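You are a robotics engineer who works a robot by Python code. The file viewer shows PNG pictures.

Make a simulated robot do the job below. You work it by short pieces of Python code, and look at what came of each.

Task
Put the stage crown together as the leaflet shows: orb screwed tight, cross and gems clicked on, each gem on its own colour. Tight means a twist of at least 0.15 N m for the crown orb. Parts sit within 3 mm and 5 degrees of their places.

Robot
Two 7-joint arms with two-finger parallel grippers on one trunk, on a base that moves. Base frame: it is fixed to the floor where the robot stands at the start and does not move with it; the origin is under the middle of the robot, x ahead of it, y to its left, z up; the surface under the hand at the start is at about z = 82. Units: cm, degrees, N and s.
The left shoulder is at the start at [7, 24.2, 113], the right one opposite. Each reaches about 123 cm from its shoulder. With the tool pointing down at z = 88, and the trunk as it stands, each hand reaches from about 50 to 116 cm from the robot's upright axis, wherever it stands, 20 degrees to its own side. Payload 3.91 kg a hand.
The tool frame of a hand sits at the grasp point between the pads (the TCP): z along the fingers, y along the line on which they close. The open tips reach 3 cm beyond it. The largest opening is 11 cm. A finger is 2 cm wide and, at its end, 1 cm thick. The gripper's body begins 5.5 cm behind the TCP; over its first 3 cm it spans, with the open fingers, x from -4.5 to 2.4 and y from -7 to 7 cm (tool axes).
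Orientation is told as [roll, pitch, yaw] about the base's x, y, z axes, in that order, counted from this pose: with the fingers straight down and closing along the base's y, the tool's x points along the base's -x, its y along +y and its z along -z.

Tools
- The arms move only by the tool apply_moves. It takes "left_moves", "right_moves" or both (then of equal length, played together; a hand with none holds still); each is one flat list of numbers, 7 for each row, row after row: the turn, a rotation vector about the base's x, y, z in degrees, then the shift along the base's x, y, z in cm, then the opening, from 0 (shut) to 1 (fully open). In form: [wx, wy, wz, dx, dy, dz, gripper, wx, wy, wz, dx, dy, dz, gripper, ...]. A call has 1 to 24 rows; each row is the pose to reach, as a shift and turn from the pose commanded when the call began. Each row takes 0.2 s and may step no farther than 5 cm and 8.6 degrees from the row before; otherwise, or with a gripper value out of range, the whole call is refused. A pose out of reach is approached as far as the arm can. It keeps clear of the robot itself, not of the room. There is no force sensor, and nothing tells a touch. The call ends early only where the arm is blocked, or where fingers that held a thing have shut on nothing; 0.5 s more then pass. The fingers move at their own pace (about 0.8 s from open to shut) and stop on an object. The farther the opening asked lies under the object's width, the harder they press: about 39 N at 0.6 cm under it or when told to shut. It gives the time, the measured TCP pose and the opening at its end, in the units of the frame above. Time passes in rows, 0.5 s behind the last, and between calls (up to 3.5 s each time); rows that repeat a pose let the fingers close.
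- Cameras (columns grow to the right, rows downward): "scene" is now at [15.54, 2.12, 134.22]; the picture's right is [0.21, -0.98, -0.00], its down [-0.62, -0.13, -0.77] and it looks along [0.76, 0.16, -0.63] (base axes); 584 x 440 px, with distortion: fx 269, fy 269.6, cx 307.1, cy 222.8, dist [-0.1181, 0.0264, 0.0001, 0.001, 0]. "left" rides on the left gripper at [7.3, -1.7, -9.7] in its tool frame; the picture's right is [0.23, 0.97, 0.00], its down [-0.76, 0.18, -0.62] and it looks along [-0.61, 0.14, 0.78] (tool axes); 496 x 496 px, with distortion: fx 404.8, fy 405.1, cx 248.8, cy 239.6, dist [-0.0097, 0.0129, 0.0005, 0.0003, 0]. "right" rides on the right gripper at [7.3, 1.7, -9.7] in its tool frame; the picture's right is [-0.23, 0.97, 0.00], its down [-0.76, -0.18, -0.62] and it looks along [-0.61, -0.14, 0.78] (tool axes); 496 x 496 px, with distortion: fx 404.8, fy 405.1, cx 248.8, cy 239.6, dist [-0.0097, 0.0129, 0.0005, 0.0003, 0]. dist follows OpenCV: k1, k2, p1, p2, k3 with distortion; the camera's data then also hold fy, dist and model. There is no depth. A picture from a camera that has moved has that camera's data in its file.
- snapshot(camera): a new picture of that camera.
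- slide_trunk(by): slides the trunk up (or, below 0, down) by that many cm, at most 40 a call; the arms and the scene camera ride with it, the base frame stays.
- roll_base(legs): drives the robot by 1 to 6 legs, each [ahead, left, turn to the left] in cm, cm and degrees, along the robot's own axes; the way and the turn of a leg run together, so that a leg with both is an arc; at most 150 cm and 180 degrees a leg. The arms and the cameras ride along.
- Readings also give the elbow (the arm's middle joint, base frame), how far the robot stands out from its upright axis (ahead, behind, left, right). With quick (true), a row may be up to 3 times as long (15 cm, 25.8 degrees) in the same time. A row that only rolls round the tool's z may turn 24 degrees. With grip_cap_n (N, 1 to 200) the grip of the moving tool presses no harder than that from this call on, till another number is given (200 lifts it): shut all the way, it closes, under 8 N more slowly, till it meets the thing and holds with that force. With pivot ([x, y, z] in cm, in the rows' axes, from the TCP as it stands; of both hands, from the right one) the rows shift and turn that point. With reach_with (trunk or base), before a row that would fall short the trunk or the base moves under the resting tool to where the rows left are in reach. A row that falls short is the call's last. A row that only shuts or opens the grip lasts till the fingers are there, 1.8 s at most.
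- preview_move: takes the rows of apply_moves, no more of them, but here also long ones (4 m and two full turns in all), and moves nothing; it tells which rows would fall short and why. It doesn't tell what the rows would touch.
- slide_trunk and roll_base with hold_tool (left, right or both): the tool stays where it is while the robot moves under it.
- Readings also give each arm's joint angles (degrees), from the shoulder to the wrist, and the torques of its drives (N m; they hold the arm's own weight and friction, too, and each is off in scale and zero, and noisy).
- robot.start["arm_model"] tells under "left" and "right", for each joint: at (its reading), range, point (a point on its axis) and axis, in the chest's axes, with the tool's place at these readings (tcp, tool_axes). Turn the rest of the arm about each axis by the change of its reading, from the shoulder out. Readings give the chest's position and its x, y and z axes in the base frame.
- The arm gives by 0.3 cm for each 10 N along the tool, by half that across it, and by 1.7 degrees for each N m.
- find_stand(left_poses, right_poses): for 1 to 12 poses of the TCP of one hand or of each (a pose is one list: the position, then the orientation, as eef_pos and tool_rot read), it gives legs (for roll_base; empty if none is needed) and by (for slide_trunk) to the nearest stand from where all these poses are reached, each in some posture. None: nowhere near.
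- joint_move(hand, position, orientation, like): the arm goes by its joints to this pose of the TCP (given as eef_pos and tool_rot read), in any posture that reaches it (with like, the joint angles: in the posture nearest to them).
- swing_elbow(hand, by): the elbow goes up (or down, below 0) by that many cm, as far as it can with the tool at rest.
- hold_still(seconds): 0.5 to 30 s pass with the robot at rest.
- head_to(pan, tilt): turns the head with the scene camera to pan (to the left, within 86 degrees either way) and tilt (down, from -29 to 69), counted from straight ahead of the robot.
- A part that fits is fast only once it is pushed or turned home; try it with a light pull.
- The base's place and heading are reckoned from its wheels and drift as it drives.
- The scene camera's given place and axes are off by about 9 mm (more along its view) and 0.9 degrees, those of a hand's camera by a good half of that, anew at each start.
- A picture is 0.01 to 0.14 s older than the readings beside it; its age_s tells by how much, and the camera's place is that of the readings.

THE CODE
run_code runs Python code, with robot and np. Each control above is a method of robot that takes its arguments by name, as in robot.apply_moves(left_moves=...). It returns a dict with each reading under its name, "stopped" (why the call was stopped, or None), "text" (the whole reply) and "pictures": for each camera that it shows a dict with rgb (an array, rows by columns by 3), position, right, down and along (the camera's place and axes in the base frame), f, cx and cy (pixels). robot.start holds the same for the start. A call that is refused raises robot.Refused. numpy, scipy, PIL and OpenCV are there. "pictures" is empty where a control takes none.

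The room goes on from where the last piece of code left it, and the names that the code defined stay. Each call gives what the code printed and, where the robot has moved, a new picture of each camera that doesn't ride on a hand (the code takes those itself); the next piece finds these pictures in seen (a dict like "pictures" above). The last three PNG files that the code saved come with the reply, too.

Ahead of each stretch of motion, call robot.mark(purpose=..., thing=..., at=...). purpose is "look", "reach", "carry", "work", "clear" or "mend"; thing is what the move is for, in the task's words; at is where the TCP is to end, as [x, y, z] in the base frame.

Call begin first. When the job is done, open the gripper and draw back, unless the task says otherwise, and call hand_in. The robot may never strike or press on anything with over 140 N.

Request:
begin()

```text
The code runs in /workdir/runs/start0.
clock: 0.0
left_eef_pos: [55.72, 31.88, 117.04]
left_tool_rot: [0.0, 0.1, 0.0]
left_finger_gap: 11.02
left_joint angles: [88.2, 63.7, -57.0, 126.4, 108.8, -115.2, 66.7]
left_joint torques: [23.31, 2.87, 7.73, -4.8, 0.24, -0.16, -0.19]
left_elbow: [33.78, 71.15, 114.15]
right_eef_pos: [70.33, -21.42, 111.42]
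right_tool_rot: [-0.1, -0.1, 0.0]
right_finger_gap: 10.99
right_joint angles: [81.9, 45.8, -59.0, 111.6, -86.4, 115.3, -115.1]
right_joint torques: [40.54, 7.98, 14.53, -5.66, -0.68, -0.14, -0.17]
right_elbow: [46.73, -60.71, 109.38]
trunk travel left (down, up): [-57.5, 36.5]
robot x, y, heading: [-0.34, -0.12, 0.1]
stands out: [76.4, 27.0, 80.7, 70.2]
chest position: [0.99, 0.09, 112.97]
chest axes: [[1.0, 0.0, -0.0087], [0.0, 1.0, -0.0009], [0.0087, 0.0009, 1.0]]
head pan, tilt: [12.1, 38.8]
at 0 s; pictures: scene
```

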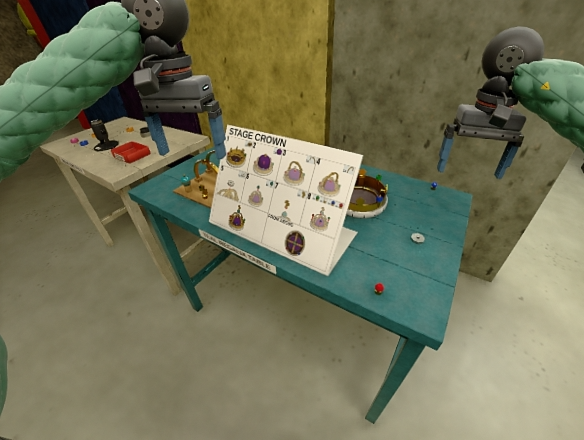

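```python
import cv2, json
from PIL import Image
print(robot.start.keys())
def save(p,name,s=1,crop=None):
    im=Image.fromarray(p['rgb'] if isinstance(p,dict) else p)
    if crop: im=im.crop(crop)
    if s!=1: im=im.resize((int(im.width*s),int(im.height*s)),Image.LANCZOS)
    im.save(name)
S0=robot.snapshot(camera='scene')['pictures']['scene']
L0=robot.snapshot(camera='left')['pictures']['left']
R0=robot.snapshot(camera='right')['pictures']['right']
print({k:v for k,v in S0.items() if k!='rgb'})
print({k:v for k,v in L0.items() if k!='rgb'})
save(S0,'s.png',4,(150,110,460,320)); save(L0,'l.png',2); save(R0,'r.png',2)
print(robot.start['arm_model'])
```

```text
dict_keys(['stopped', 'text', 'clock', 'left_eef_pos', 'left_tool_rot', 'left_finger_gap', 'left_joint angles', 'left_joint torques', 'left_elbow', 'right_eef_pos', 'right_tool_rot', 'right_finger_gap', 'right_joint angles', 'right_joint torques', 'right_elbow', 'trunk travel left (down, up)', 'robot x, y, heading', 'stands out', 'chest position', 'chest axes', 'head pan, tilt', 'pictures', 'arm_model'])
{'position': array([ 15.54,   2.12, 134.22]), 'right': array([ 2.089e-01, -9.779e-01, -9.000e-04]), 'down': array([-0.619 , -0.1315, -0.7743]), 'along': array([ 0.7571,  0.1623, -0.6328]), 'f': 269.0, 'cx': 307.1, 'cy': 222.8, 'fy': 269.6, 'dist': array([-1.181e-01,  2.640e-02,  1.000e-04,  1.000e-03,  0.000e+00]), 'model': 'radial', 'age_s': 0.031}
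{'position': array([ 48.46,  30.15, 126.69]), 'right': array([-2.259e-01,  9.741e-01, -9.000e-04]), 'down': array([0.7623, 0.1774, 0.6223]), 'along': array([ 0.6065,  0.14  , -0.7827]), 'f': 404.8, 'cx': 248.8, 'cy': 239.6, 'fy': 405.1, 'dist': array([-0.0097,  0.0129,  0.0005,  0.0003,  0.    ]), 'model': 'radial', 'age_s': 0.03}
{'left': {'at': [88.23, 63.68, -57.0, 126.4, 108.82, -115.17, 66.66], 'range': [[-66.0, 170.0], [-23.0, 147.0], [-147.0, 147.0], [2.0, 144.0], [-164.0, 164.0], [-115.0, 115.0], [-172.0, 172.0]], 'point': [[6.02, 15.49, 0.14], [6.02, 24.15, 0.15], [13.21, 38.69, 0.0], [32.82, 71.24, 1.61], [41.45, 59.82, 9.62], [53.39, 31.59, 24.21], [53.48, 31.6, 18.71]], 'axis': [[0.0, -1.0, -0.0009], [0.0223, -0.0009, 0.9998], [-0.4432, -0.8964, 0.0091], [0.4694, -0.2407, -0.8495], [-0.3517, 0.8316, -0.4299], [-0.918, -0.3962, -0.0153], [-0.0161, -0.0013, 0.9999]], 'slides': [False, False, False, False, False, False, False], 'tcp': [53.69, 31.61, 5.21], 'tool_axes': [[-0.9999, -0.0001, -0.0161], [-0.0001, 1.0, 0.0013], [0.0161, 0.0013, -0.9999]]}, 'right': {'at': [81.86, 45.8, -58.97, 111.56, -86.41, 115.3, -115.08], 'range': [[-66.0, 170.0], [-23.0, 147.0], [-147.0, 147.0], [2.0, 144.0], [-164.0, 164.0], [-115.0, 115.0], [-172.0, 172.0]], 'point': [[6.02, -15.69, 0.11], [6.02, -24.35, 0.11], [17.23, -35.98, -1.41], [45.9, -60.9, -3.35], [55.22, -49.48, 3.85], [67.99, -21.69, 18.58], [68.08, -21.69, 13.08]], 'axis': [[0.0, -1.0, -0.0009], [-0.133, 0.0009, -0.9911], [0.691, -0.7168, -0.0933], [-0.2524, -0.3602, 0.8981], [0.3761, 0.8186, 0.434], [-0.9056, 0.4239, -0.0147], [0.0165, 0.0004, -0.9999]], 'slides': [False, False, False, False, False, False, False], 'tcp': [68.3, -21.69, -0.41], 'tool_axes': [[-0.9999, -0.0001, -0.0165], [-0.0001, 1.0, 0.0004], [0.0165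, 0.0004, -0.9999]]}}
at 0 s; pictures: s.png, l.png, r.png
```

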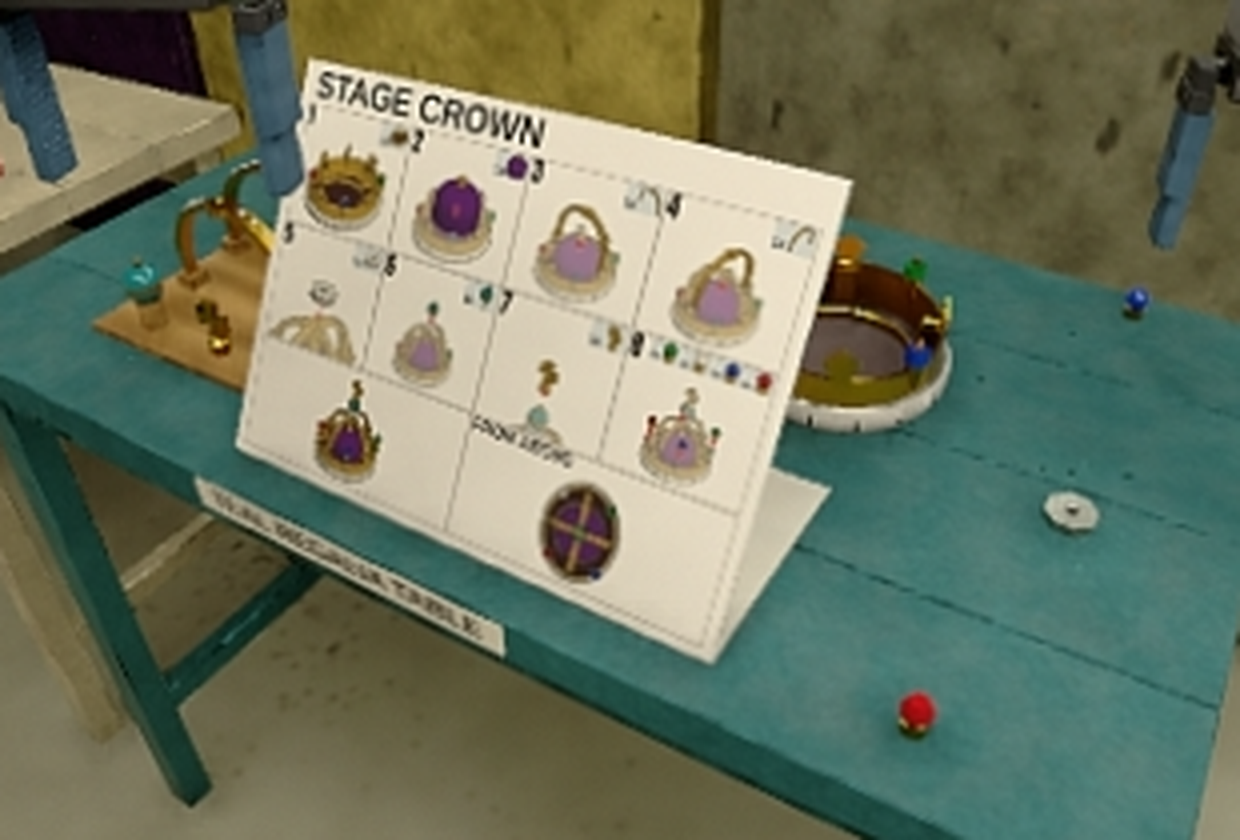

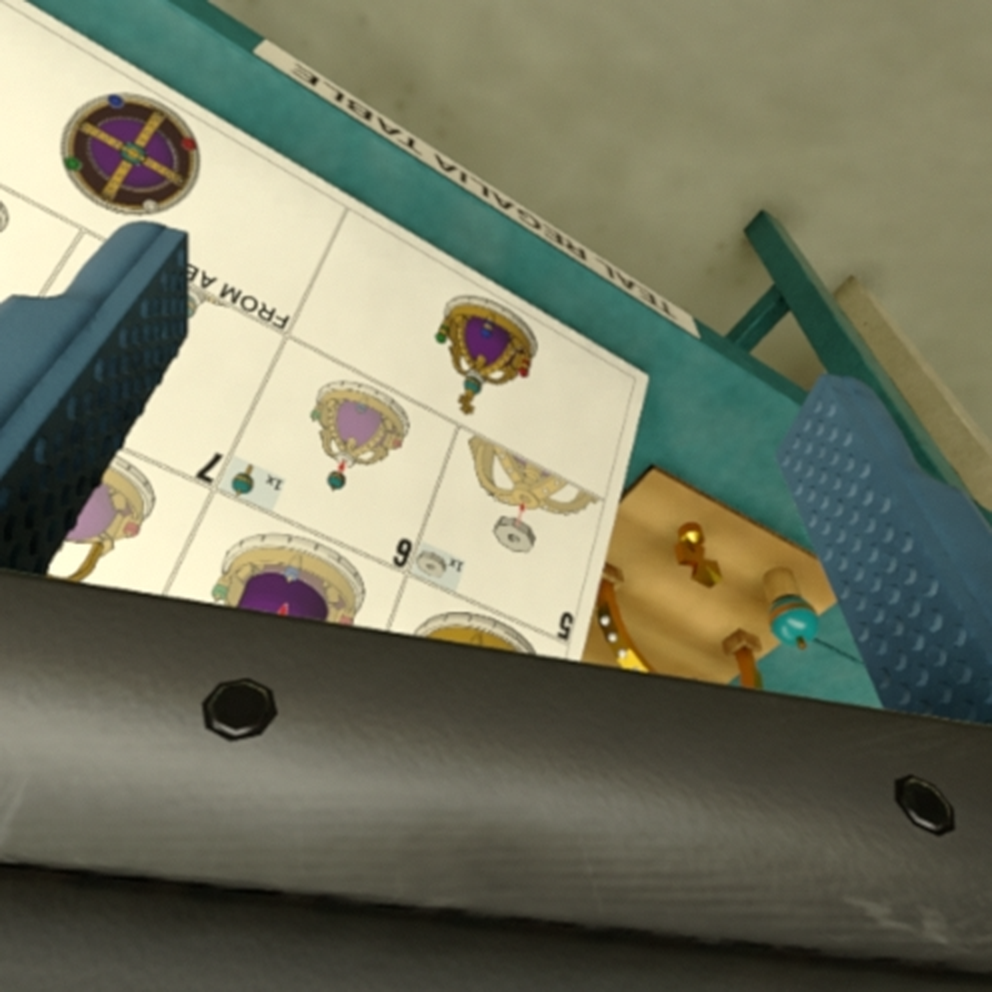

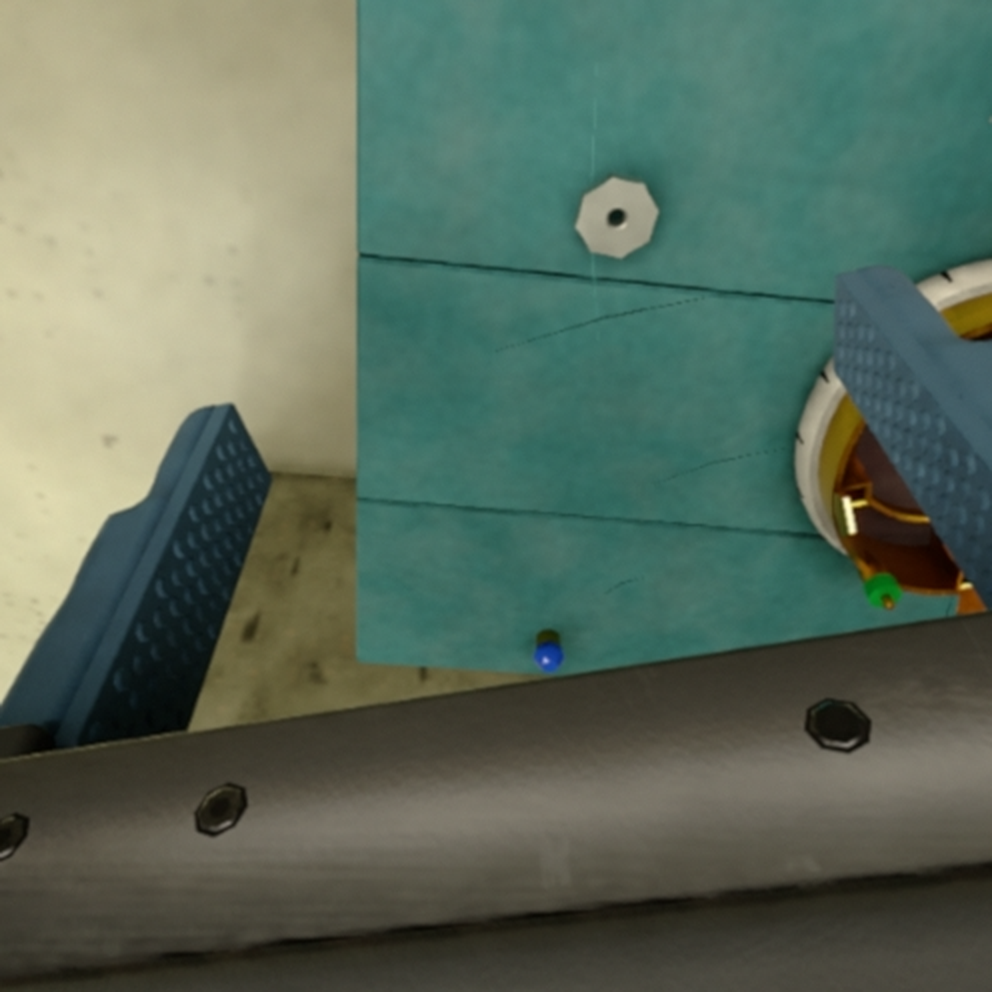

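```python
from scipy.spatial.transform import Rotation as Rot
np.set_printoptions(precision=2,suppress=True,linewidth=150)
def K(p): return np.array([[p['f'],0,p['cx']],[0,p.get('fy',p['f']),p['cy']],[0,0,1.]])
def RC(p): 
    M=np.stack([p['right'],p['down'],p['along']],1); u,s,v=np.linalg.svd(M); return u@v
def ray(p,uv):
    n=cv2.undistortPoints(np.array([[uv]],float),K(p),np.array(p['dist'],float))[0,0]
    d=RC(p)@np.array([n[0],n[1],1]); return np.array(p['position'],float),d/np.linalg.norm(d)
def onz(p,uv,z):
    o,d=ray(p,uv); return o+d*(z-o[2])/d[2]
def proj(p,X):
    X=np.atleast_2d(np.array(X,float)); c=(X-p['position'])@RC(p)
    return cv2.projectPoints(c,np.zeros(3),np.zeros(3),K(p),np.array(p['dist'],float))[0][:,0,:]
def tri(*obs):
    A=np.zeros((3,3));b=np.zeros(3);rs=[]
    for p,uv in obs:
        o,d=ray(p,uv);M=np.eye(3)-np.outer(d,d);A+=M;b+=M@o;rs.append((o,M))
    X=np.linalg.solve(A,b); return X,np.array([np.linalg.norm(M@(X-o)) for o,M in rs])
sc=lambda x,y:(150+(x+.5)/4-.5,110+(y+.5)/4-.5)
print('rosette',tri((S0,sc(1071,510)),(R0,(308,108.5))))
print('blue',tri((S0,sc(1137,298)),(R0,(274,328))))
print('green setting',tri((S0,sc(916,268)),(R0,(441,295))))
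print('orb',tri((S0,sc(142,280)),(L0,(397.5,313))))
for n,uv in dict(FR=(441,345),BR=(472,194),FL=(128,192),lf1=sc(237,445),lf2=sc(715,662),lf3=sc(830,489),red=sc(915,728),board=sc(94,326)).items(): print(n,onz(S0,uv,82))
print('leaflet corner',tri((S0,sc(237,445)),(L0,(324,187))))
save(S0,'s.png',7,(205,120,370,280))
save(L0['rgb'][::-1,::-1].copy(),'l.png',3,(60,130,496,496))
save(S0,'s2.png',7,(55,105,230,230))
```

```text
rosette (array([ 78.77, -17.54,  81.64]), array([0.1, 0.1]))
blue (array([109.9 , -26.9 ,  82.65]), array([0., 0.]))
green setting (array([103.22,  -5.25,  86.77]), array([0.08, 0.08]))
orb (array([87.51, 62.04, 86.77]), array([0.47, 0.47]))
FR [ 45.25 -19.39  82.  ]
BR [107.23 -40.82  82.  ]
FL [81.93 86.26 82.  ]
lf1 [72.52 45.98 82.  ]
lf2 [59.04  6.05 82.  ]
lf3 [76.95  0.17 82.  ]
red [56.42 -6.32 82.  ]
board [85.84 68.25 82.  ]
leaflet corner (array([72.21, 45.54, 82.4 ]), array([0.16, 0.16]))
at 0 s; pictures: s.png, l.png, s2.png
```

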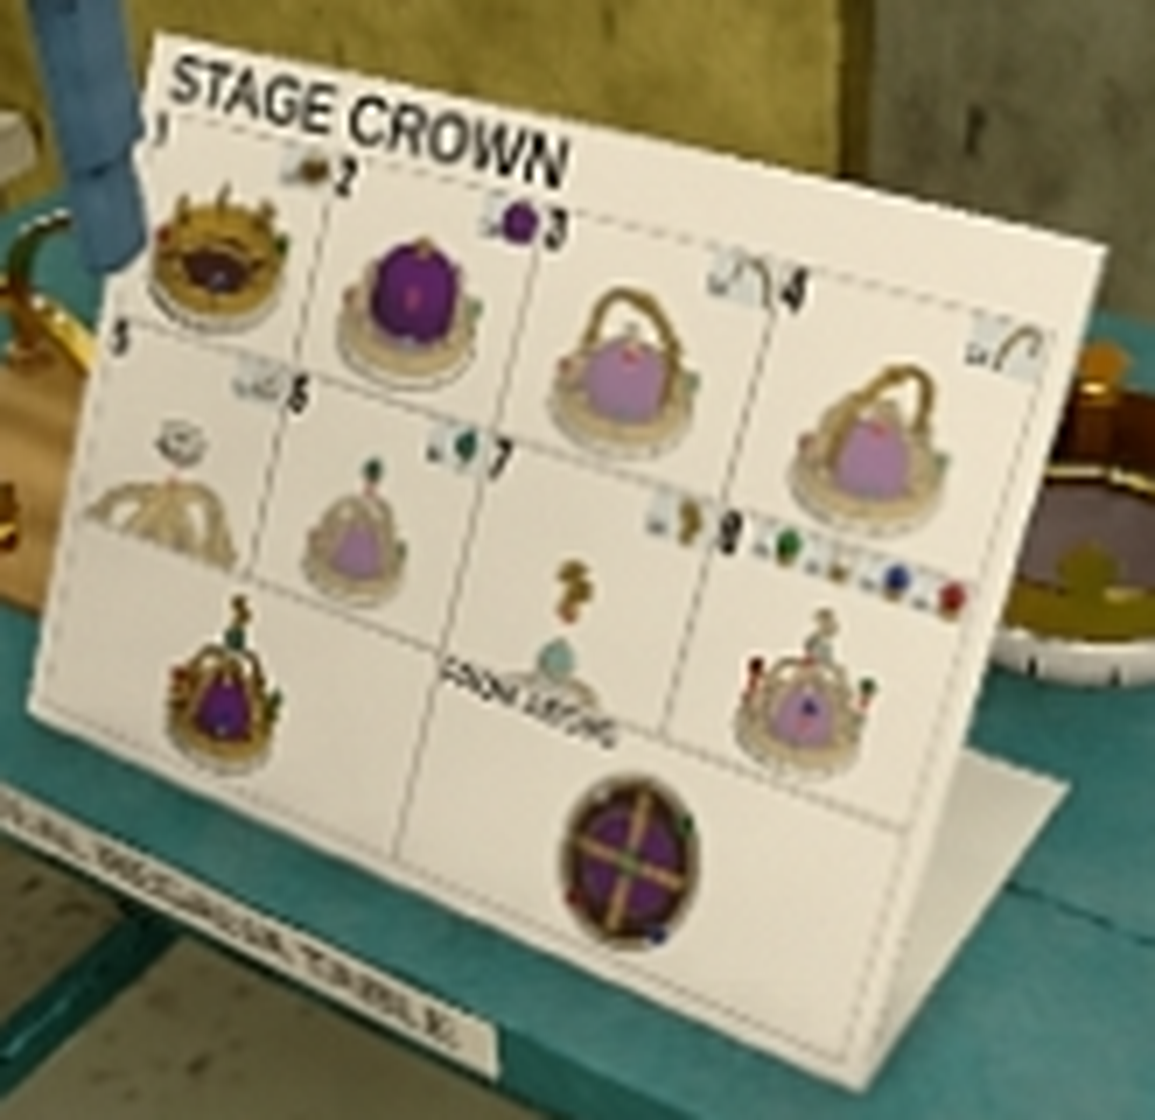

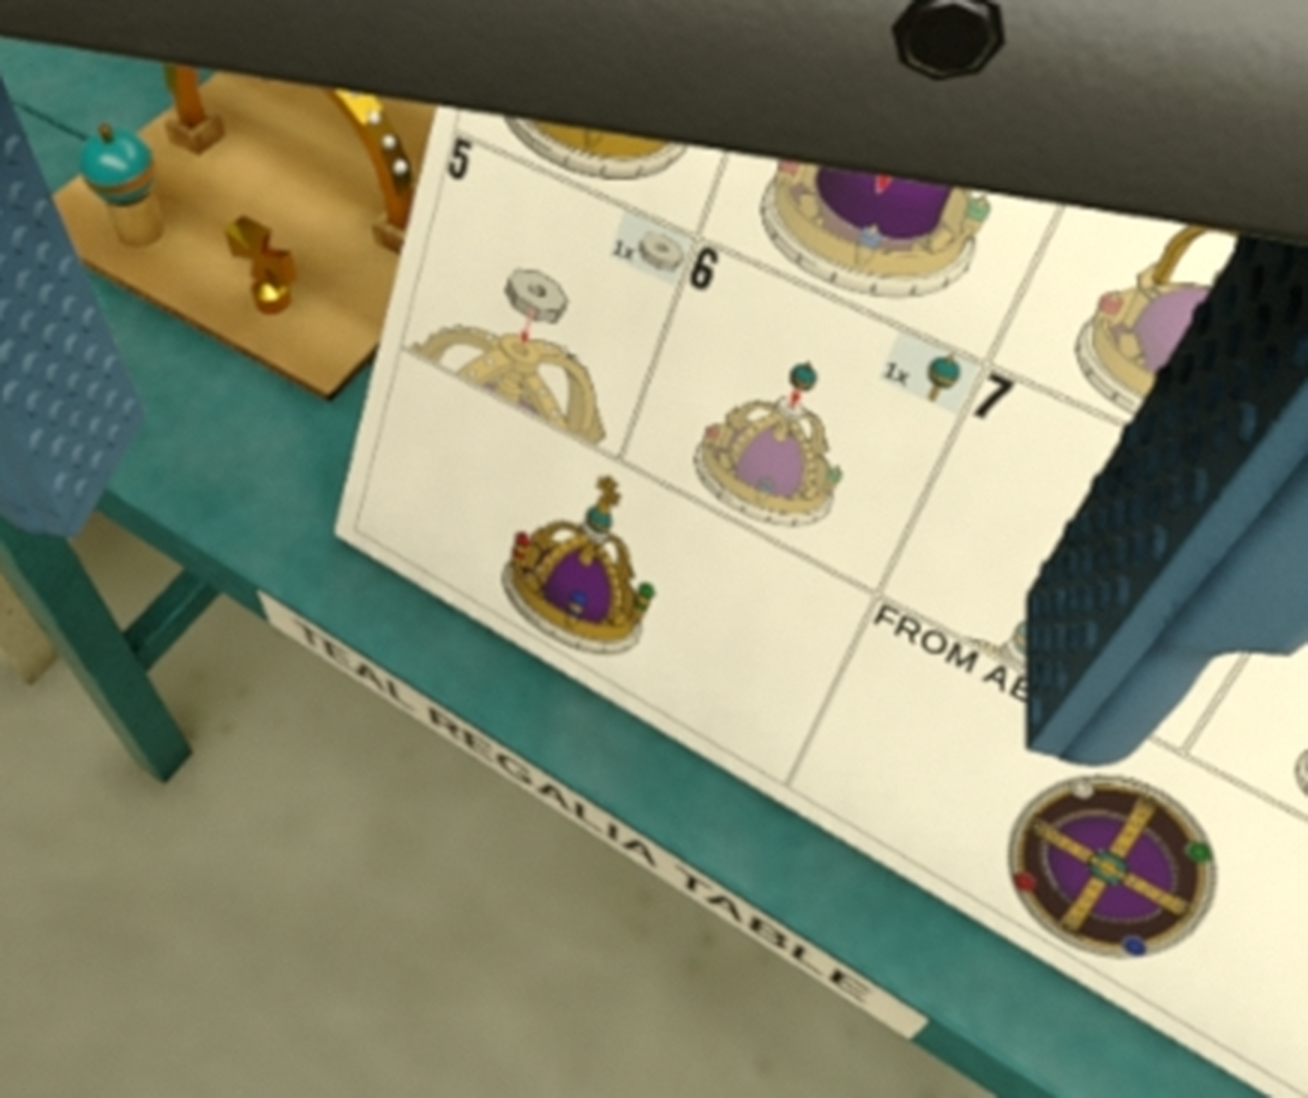

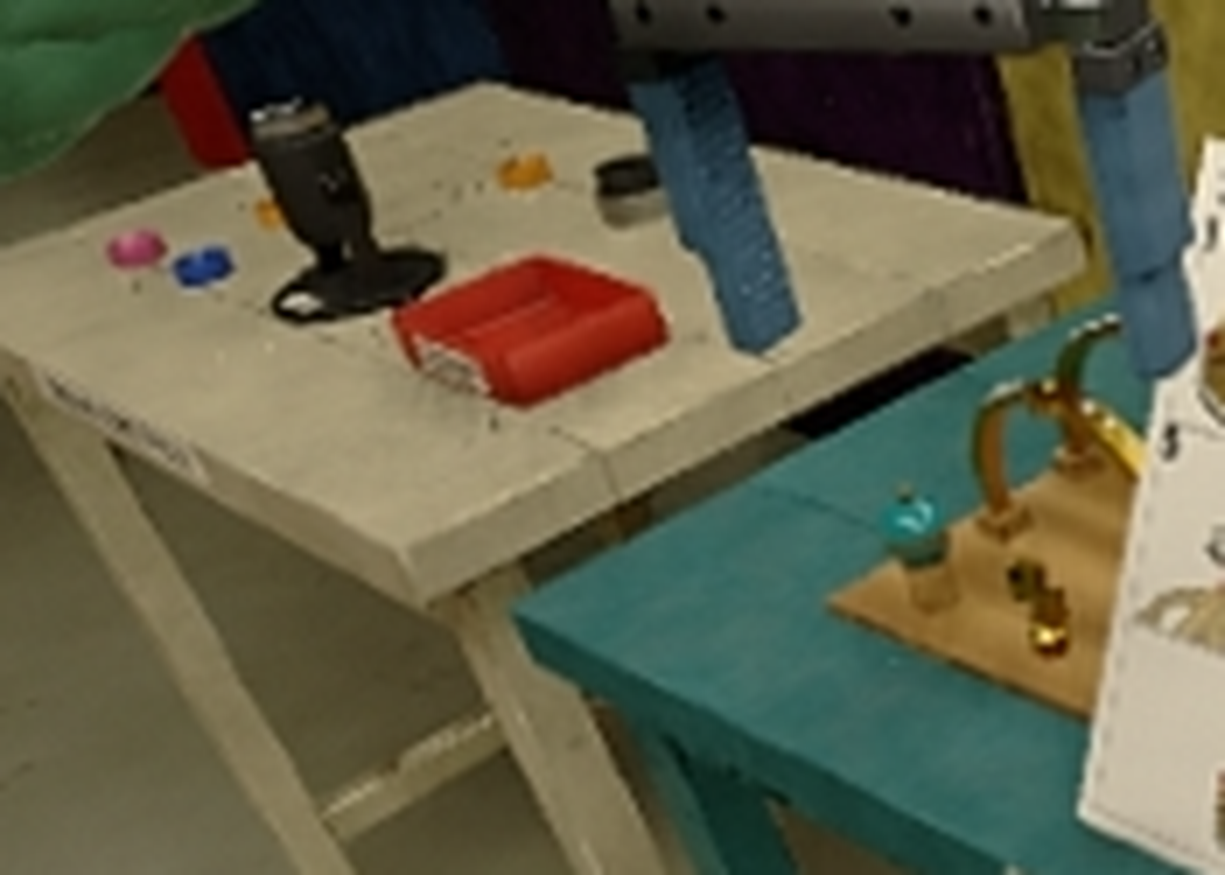

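```python
robot.mark(purpose='look',thing='parts behind the leaflet',at=[55.7,31.9,149])
r=robot.slide_trunk(by=32)
print(r['text'])
ST=r
S1=robot.snapshot(camera='scene')['pictures']['scene']
L1=robot.snapshot(camera='left')['pictures']['left']
r=robot.snapshot(camera='right');R1=r['pictures']['right']
print(r.keys())
def flip(p): return p['rgb'][::-1,::-1].copy()
save(S1,'s.png',2); save(flip(L1),'l.png',2); save(flip(R1),'r.png',2)
```

```text
clock: 4.5
left_eef_pos: [55.82, 31.86, 148.97]
left_tool_rot: [-0.1, 0.2, 0.0]
left_finger_gap: 11.02
left_joint angles: [87.7, 63.8, -56.8, 126.8, 108.8, -115.0, 66.8]
left_joint torques: [22.95, 3.07, 7.72, -4.32, 0.32, -0.16, -0.18]
left_elbow: [33.55, 71.38, 146.05]
right_eef_pos: [70.35, -21.35, 143.26]
right_tool_rot: [-0.1, 0.0, 0.0]
right_finger_gap: 10.99
right_joint angles: [81.4, 45.9, -58.7, 111.9, -86.6, 115.4, -114.9]
right_joint torques: [41.76, 7.57, 14.11, -5.0, -0.73, -0.02, -0.07]
right_elbow: [46.79, -61.0, 141.16]
trunk travel left (down, up): [-89.5, 4.5]
robot x, y, heading: [-0.34, -0.12, 0.1]
stands out: [76.5, 27.0, 80.8, 70.2]
chest position: [1.21, 0.25, 145.09]
chest axes: [[1.0, 0.0, -0.009], [0.0, 1.0, -0.0009], [0.009, 0.0009, 1.0]]
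head pan, tilt: [12.1, 38.8]
dict_keys(['stopped', 'text', 'taken', 'pictures'])
at 5 s; pictures: scene, s.png, l.png, r.png
```

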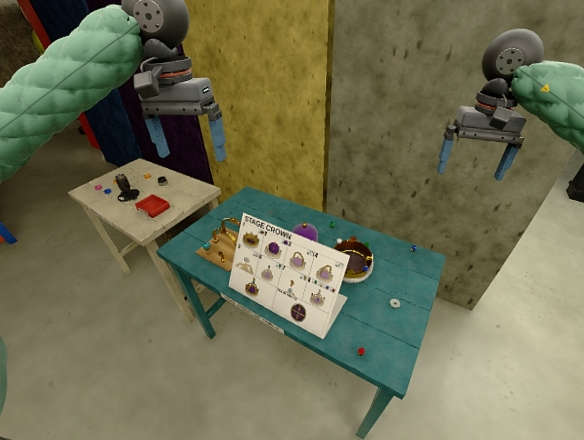

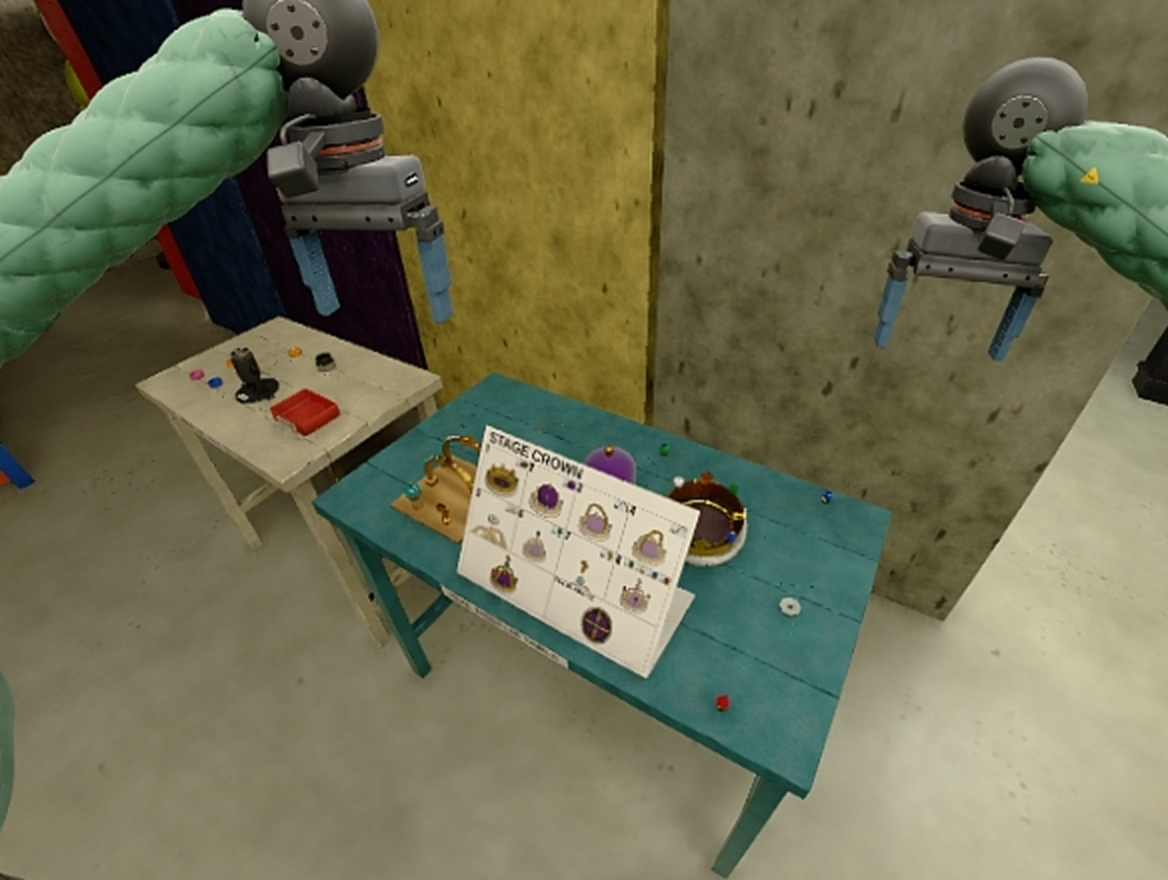

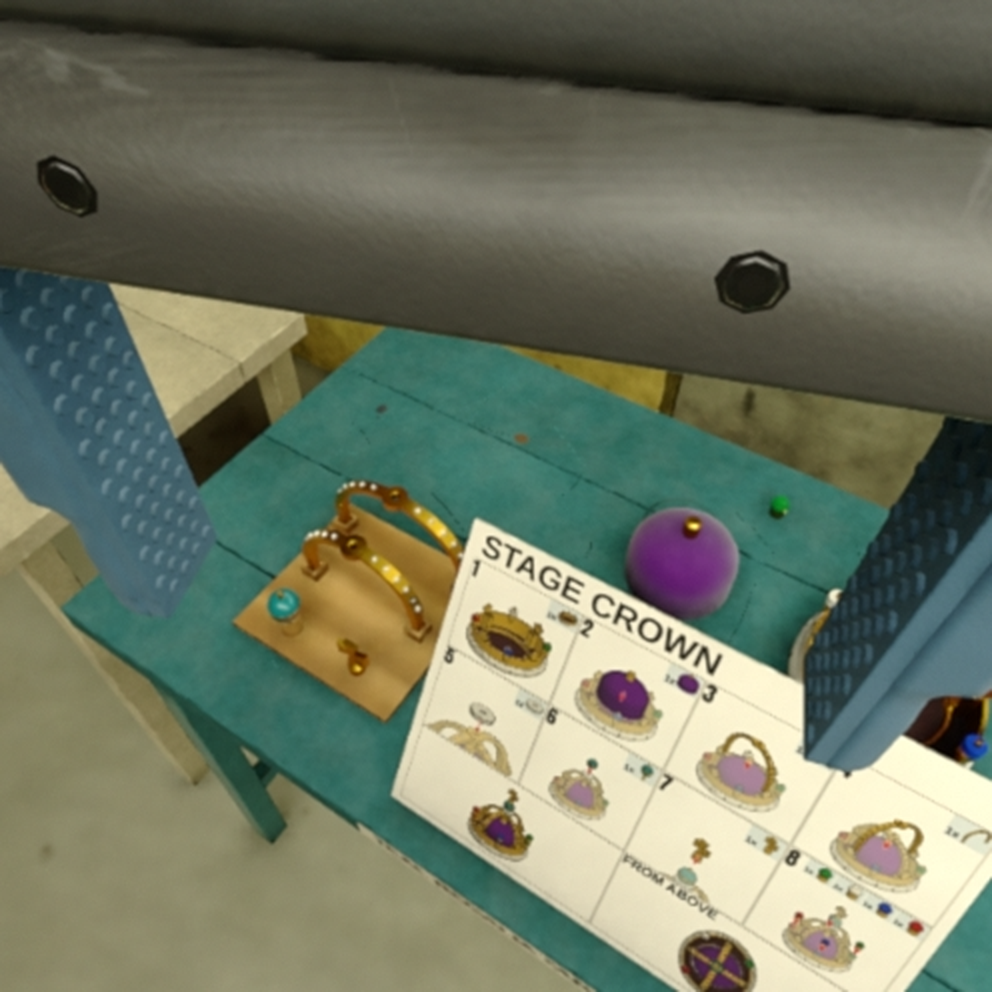

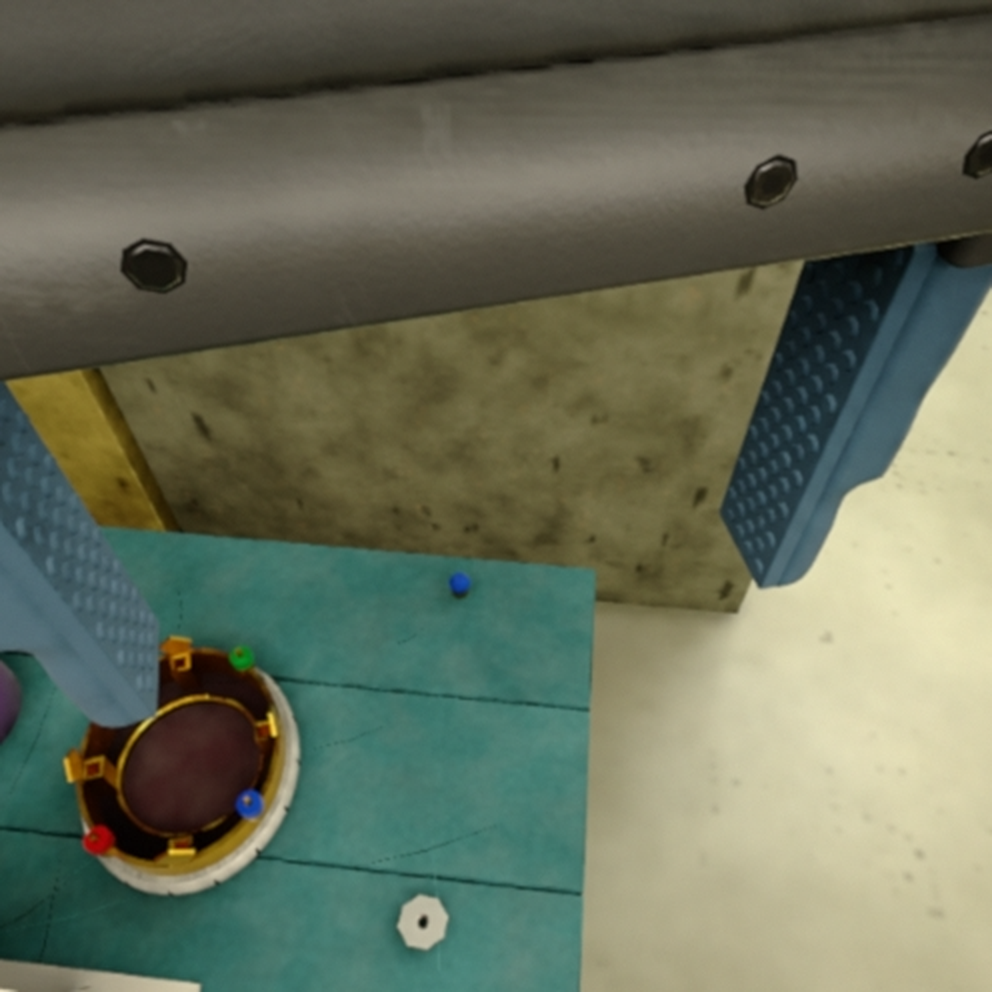

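```python
def F(x,y,s=2,x0=0,y0=0): # flipped, scaled view -> raw pixel
    return (495-(x0+(x+.5)/s-.5),495-(y0+(y+.5)/s-.5))
def U(x,y,s=2,x0=0,y0=0): return (x0+(x+.5)/s-.5,y0+(y+.5)/s-.5)
uh=np.array([0.944,-0.328,0]);vh=np.array([0.328,0.944,0])
def show(n,X):
    e=None
    if isinstance(X,tuple): X,e=X
    print(n,X,'uv',round(X@uh,1),round(X@vh,1),e); return X
show('leaf TL',tri((S1,U(487,426)),(L1,F(475,518)),(S0,sc(309,58))))
show('leaf TR',tri((S1,U(699,511)),(S0,sc(852,181))))
show('cap knob',tri((S1,U(609,451)),(L1,F(692,526))))
show('green gem',tri((S1,U(664,449)),(L1,F(780,505))))
show('blue gem',tri((R0,(274,328)),(R1,F(459,583))))
show('rosette',tri((R0,(308,108.5)),(R1,F(423,922))))
show('green set',tri((R0,(441,295)),(R1,F(241,657))))
for n,uv in dict(bl=(250,803),rd=(97,840),s1=(180,661),s2=(265,728),s3=(181,843),s4=(93,768)).items(): show(n,onz(R1,F(*uv),87))
show('arch1 hub',tri((S1,U(447,462)),(L1,F(351,546))))
show('arch2 hub',tri((S1,U(467,440)),(L1,F(393,497))))
show('orb',tri((L0,(397.5,313)),(L1,F(283,603))))
for n,uv in dict(f1=(314,570),f2=(418,630),f3=(346,523),cross=(358,668)).items(): show(n,onz(L1,F(*uv),83))
show('wall',onz(S1,U(944,620),0));show('wall',onz(R1,F(740,612),0))
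save(flip(L1),'l.png',7,(105,225,255,375)); save(flip(R1),'r.png',7,(10,300,170,460))
save(flip(L1),'l2.png',4,(190,250,496,496));
```

```text
leaf TL [ 86.13  40.75 108.35] uv 67.9 66.7 [0.01 0.36 0.35]
leaf TR [ 73.42   1.59 107.93] uv 68.8 25.6 [0.03 0.03]
cap knob [101.98  21.83  92.9 ] uv 89.1 54.1 [0.06 0.06]
green gem [112.93  11.25  86.25] uv 102.9 47.7 [0.11 0.11]
blue gem [108.61 -26.87  83.69] uv 111.3 10.3 [0.17 0.17]
rosette [ 78.43 -17.69  82.7 ] uv 79.8 9.0 [0.18 0.18]
green set [102.75  -5.59  87.32] uv 98.8 28.4 [0.19 0.19]
bl [89.38 -5.88 87.  ] uv 86.3 23.8 None
rd [89.17  5.99 87.  ] uv 82.2 34.9 None
s1 [103.85  -0.28  87.  ] uv 98.1 33.8 None
s2 [95.6  -7.43 87.  ] uv 92.7 24.3 None
s3 [87.43 -0.45 87.  ] uv 82.7 28.3 None
s4 [95.28  6.71 87.  ] uv 87.7 37.6 None
arch1 hub [92.45 55.32 91.76] uv 69.1 82.5 [0.03 0.03]
arch2 hub [97.41 52.23 94.49] uv 74.8 81.3 [0.15 0.15]
orb [86.75 61.04 87.8 ] uv 61.9 86.1 [0.16 0.16]
f1 [94.11 61.53 83.  ] uv 68.7 89.0 None
f2 [89.36 47.93 83.  ] uv 68.6 74.6 None
f3 [101.26  60.27  83.  ] uv 75.8 90.1 None
cross [83.63 52.7  83.  ] uv 61.7 77.2 None
wall [142.08 -93.31   0.  ] uv 164.7 -41.5 None
wall [141.89 -94.49   0.  ] uv 164.9 -42.7 None
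at 5 s; pictures: l.png, r.png, l2.png
```

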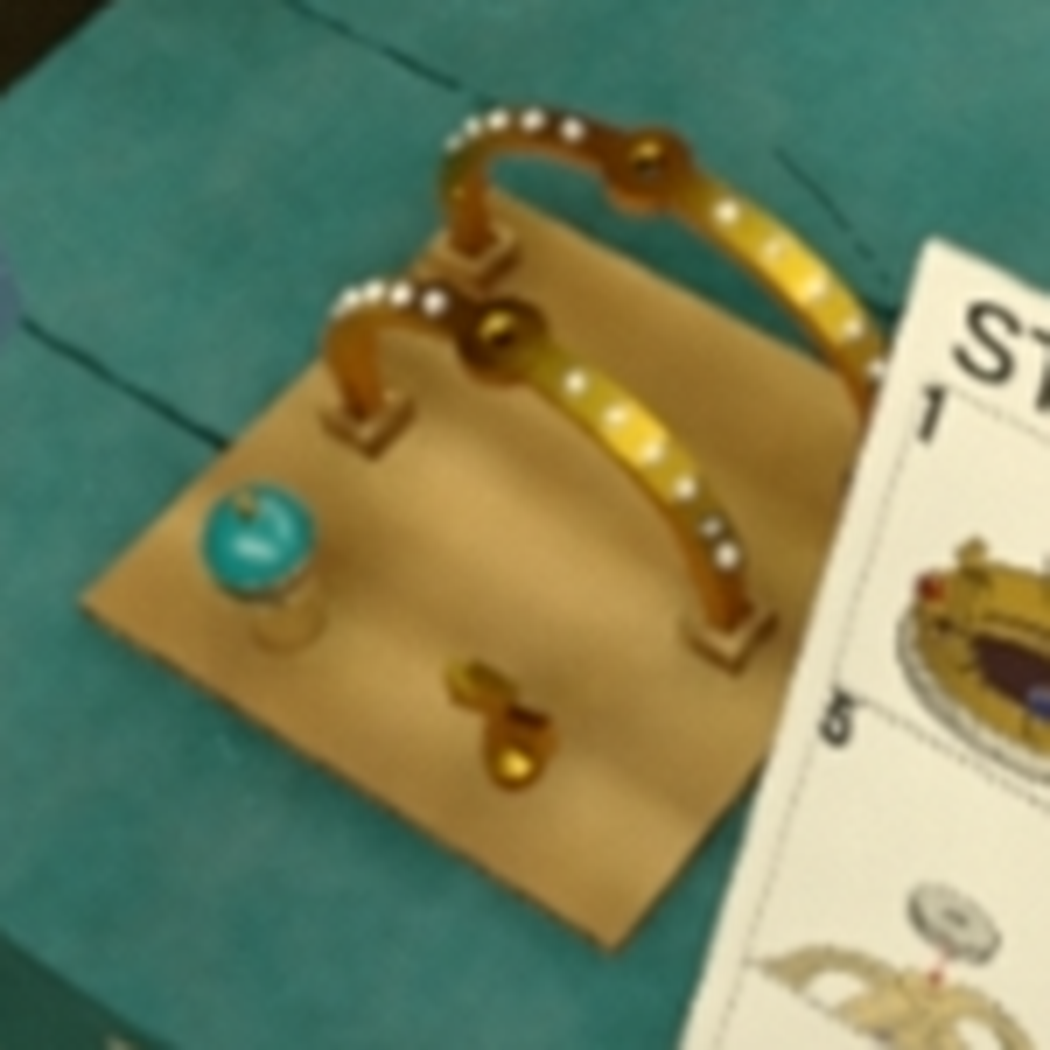

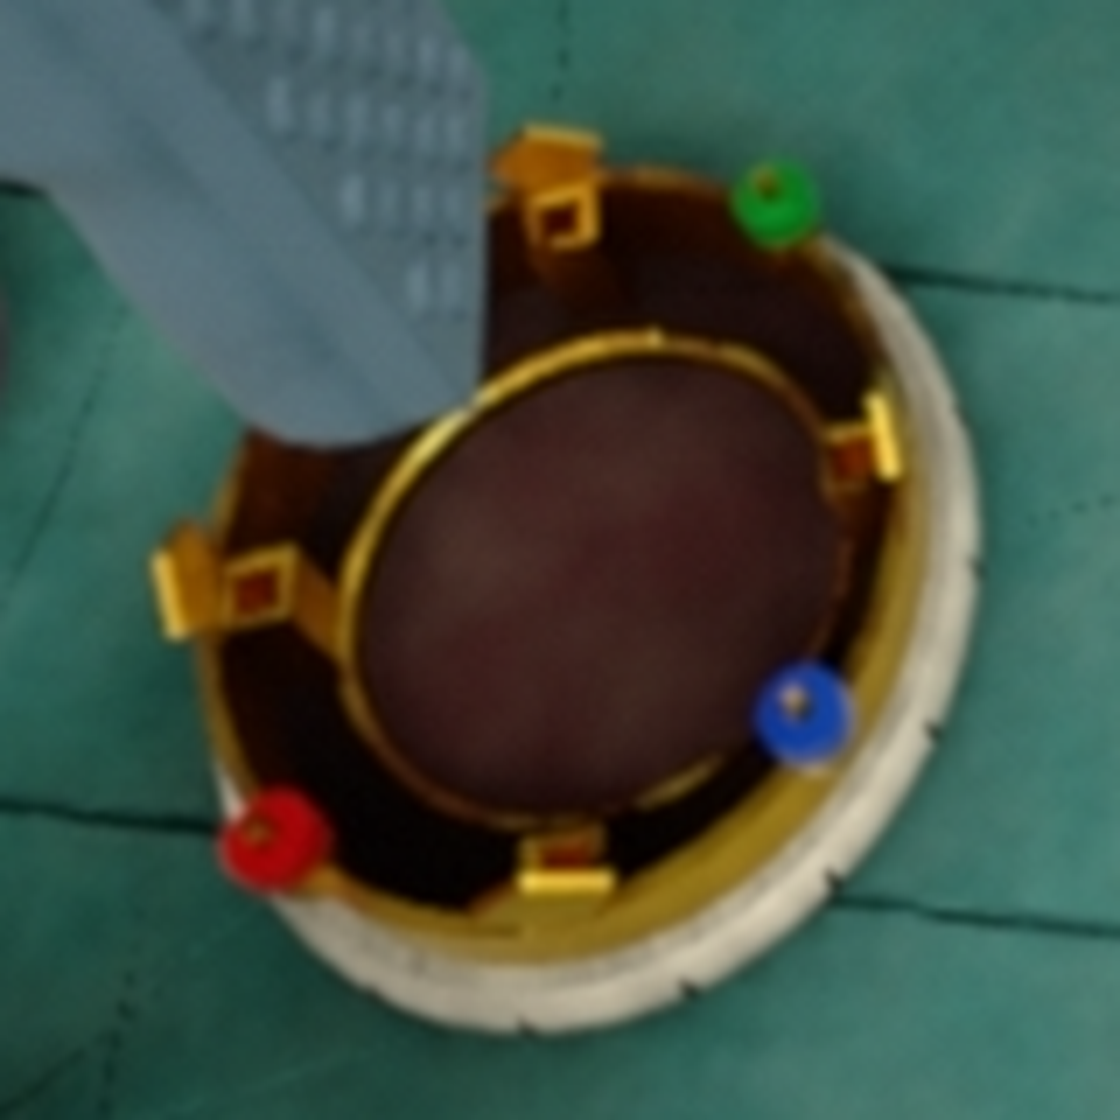

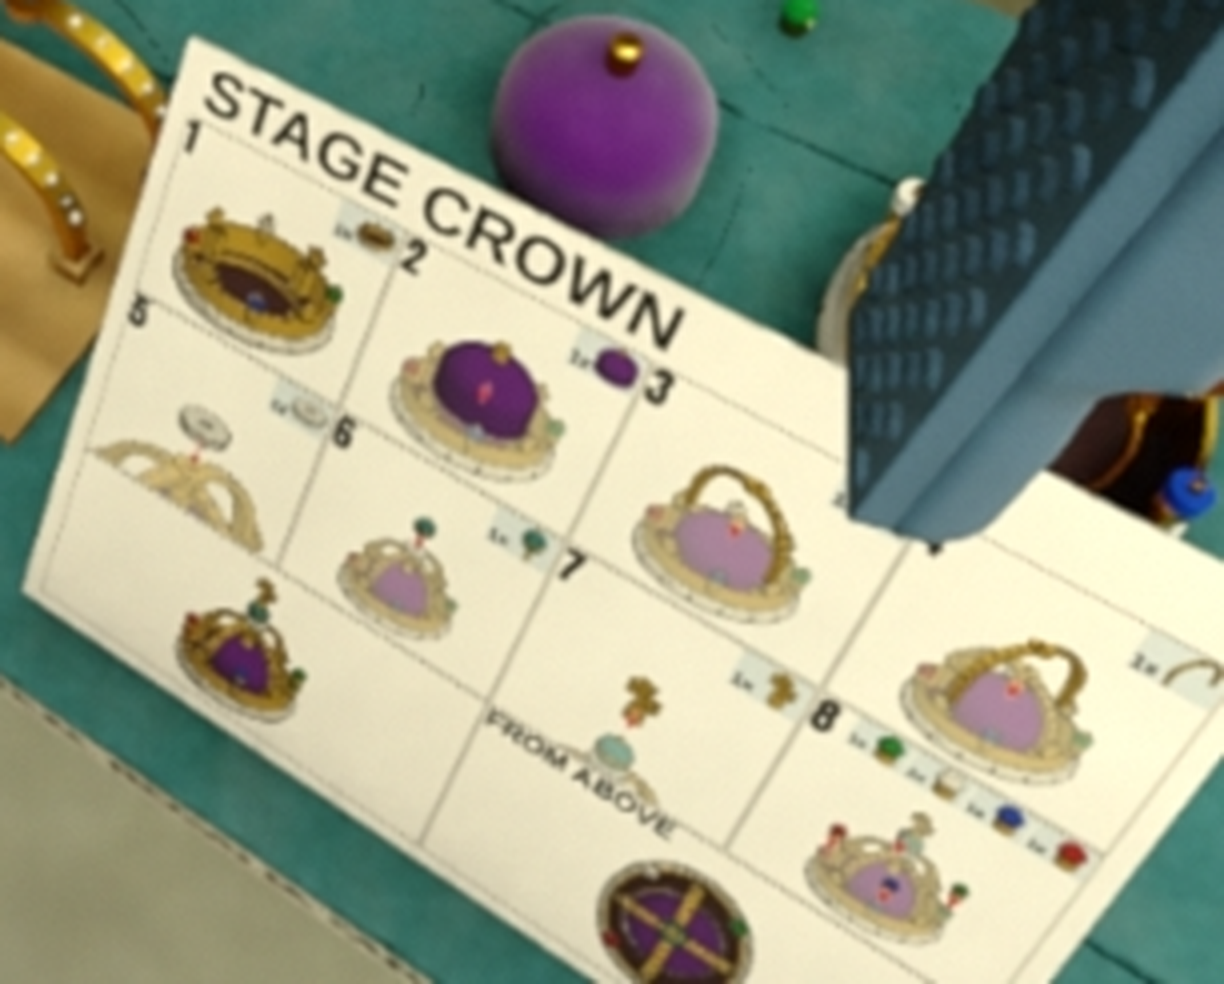

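```python
tgt=16*uh+43*vh
d=tgt[:2]-np.array([-0.34,-0.12]); th=np.radians(-19.2)
c,s=np.cos(-th/2),np.sin(-th/2)
al=np.array([[c,-s],[s,c]])@d/(np.sin(th/2)/(th/2))
print(al)
endp=Rot.from_euler('z',th).apply([56,32,149])+tgt
robot.mark(purpose='reach',thing='stage crown parts on the table',at=[float(x) for x in endp])
r=robot.roll_base(legs=[[float(al[0]),float(al[1]),-19.2]])
print(r['stopped'])
r=robot.head_to(pan=0,tilt=55); print(r['text']); ST=r
def snap(c):
    p=robot.snapshot(camera=c)['pictures'][c]; p['cam']=c
    p['st']={k:v for k,v in ST.items() if k not in('pictures','text')}
    return p
S2=snap('scene');L2=snap('left');R2=snap('right')
save(S2,'s.png',3,(90,90,510,370)); save(flip(L2),'l.png',2); save(flip(R2),'r.png',2)
```

```text
[23.33 40.08]
None
clock: 8.9
left_eef_pos: [93.3, 47.03, 149.03]
left_tool_rot: [-0.1, 0.3, -19.4]
left_finger_gap: 11.02
left_joint angles: [87.8, 63.9, -56.7, 126.8, 108.8, -115.0, 66.8]
left_joint torques: [23.32, 3.6, 7.91, -4.35, 0.35, -0.12, -0.18]
left_elbow: [85.38, 91.78, 146.43]
right_eef_pos: [89.34, -8.14, 143.27]
right_tool_rot: [-0.1, 0.1, -19.4]
right_finger_gap: 10.99
right_joint angles: [81.4, 45.9, -58.7, 112.0, -86.6, 115.4, -114.9]
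right_joint torques: [41.83, 8.15, 14.97, -4.29, -0.4, 0.04, -0.11]
right_elbow: [54.21, -37.57, 141.12]
trunk travel left (down, up): [-89.8, 4.2]
robot x, y, heading: [29.95, 35.19, -19.3]
stands out: [76.5, 27.0, 80.9, 70.3]
chest position: [31.43, 35.13, 145.21]
chest axes: [[0.9437, -0.3306, -0.0089], [0.3306, 0.9438, -0.001], [0.0088, -0.002, 1.0]]
head pan, tilt: [0.1, 55.0]
at 9 s; pictures: scene, s.png, l.png, r.png
```

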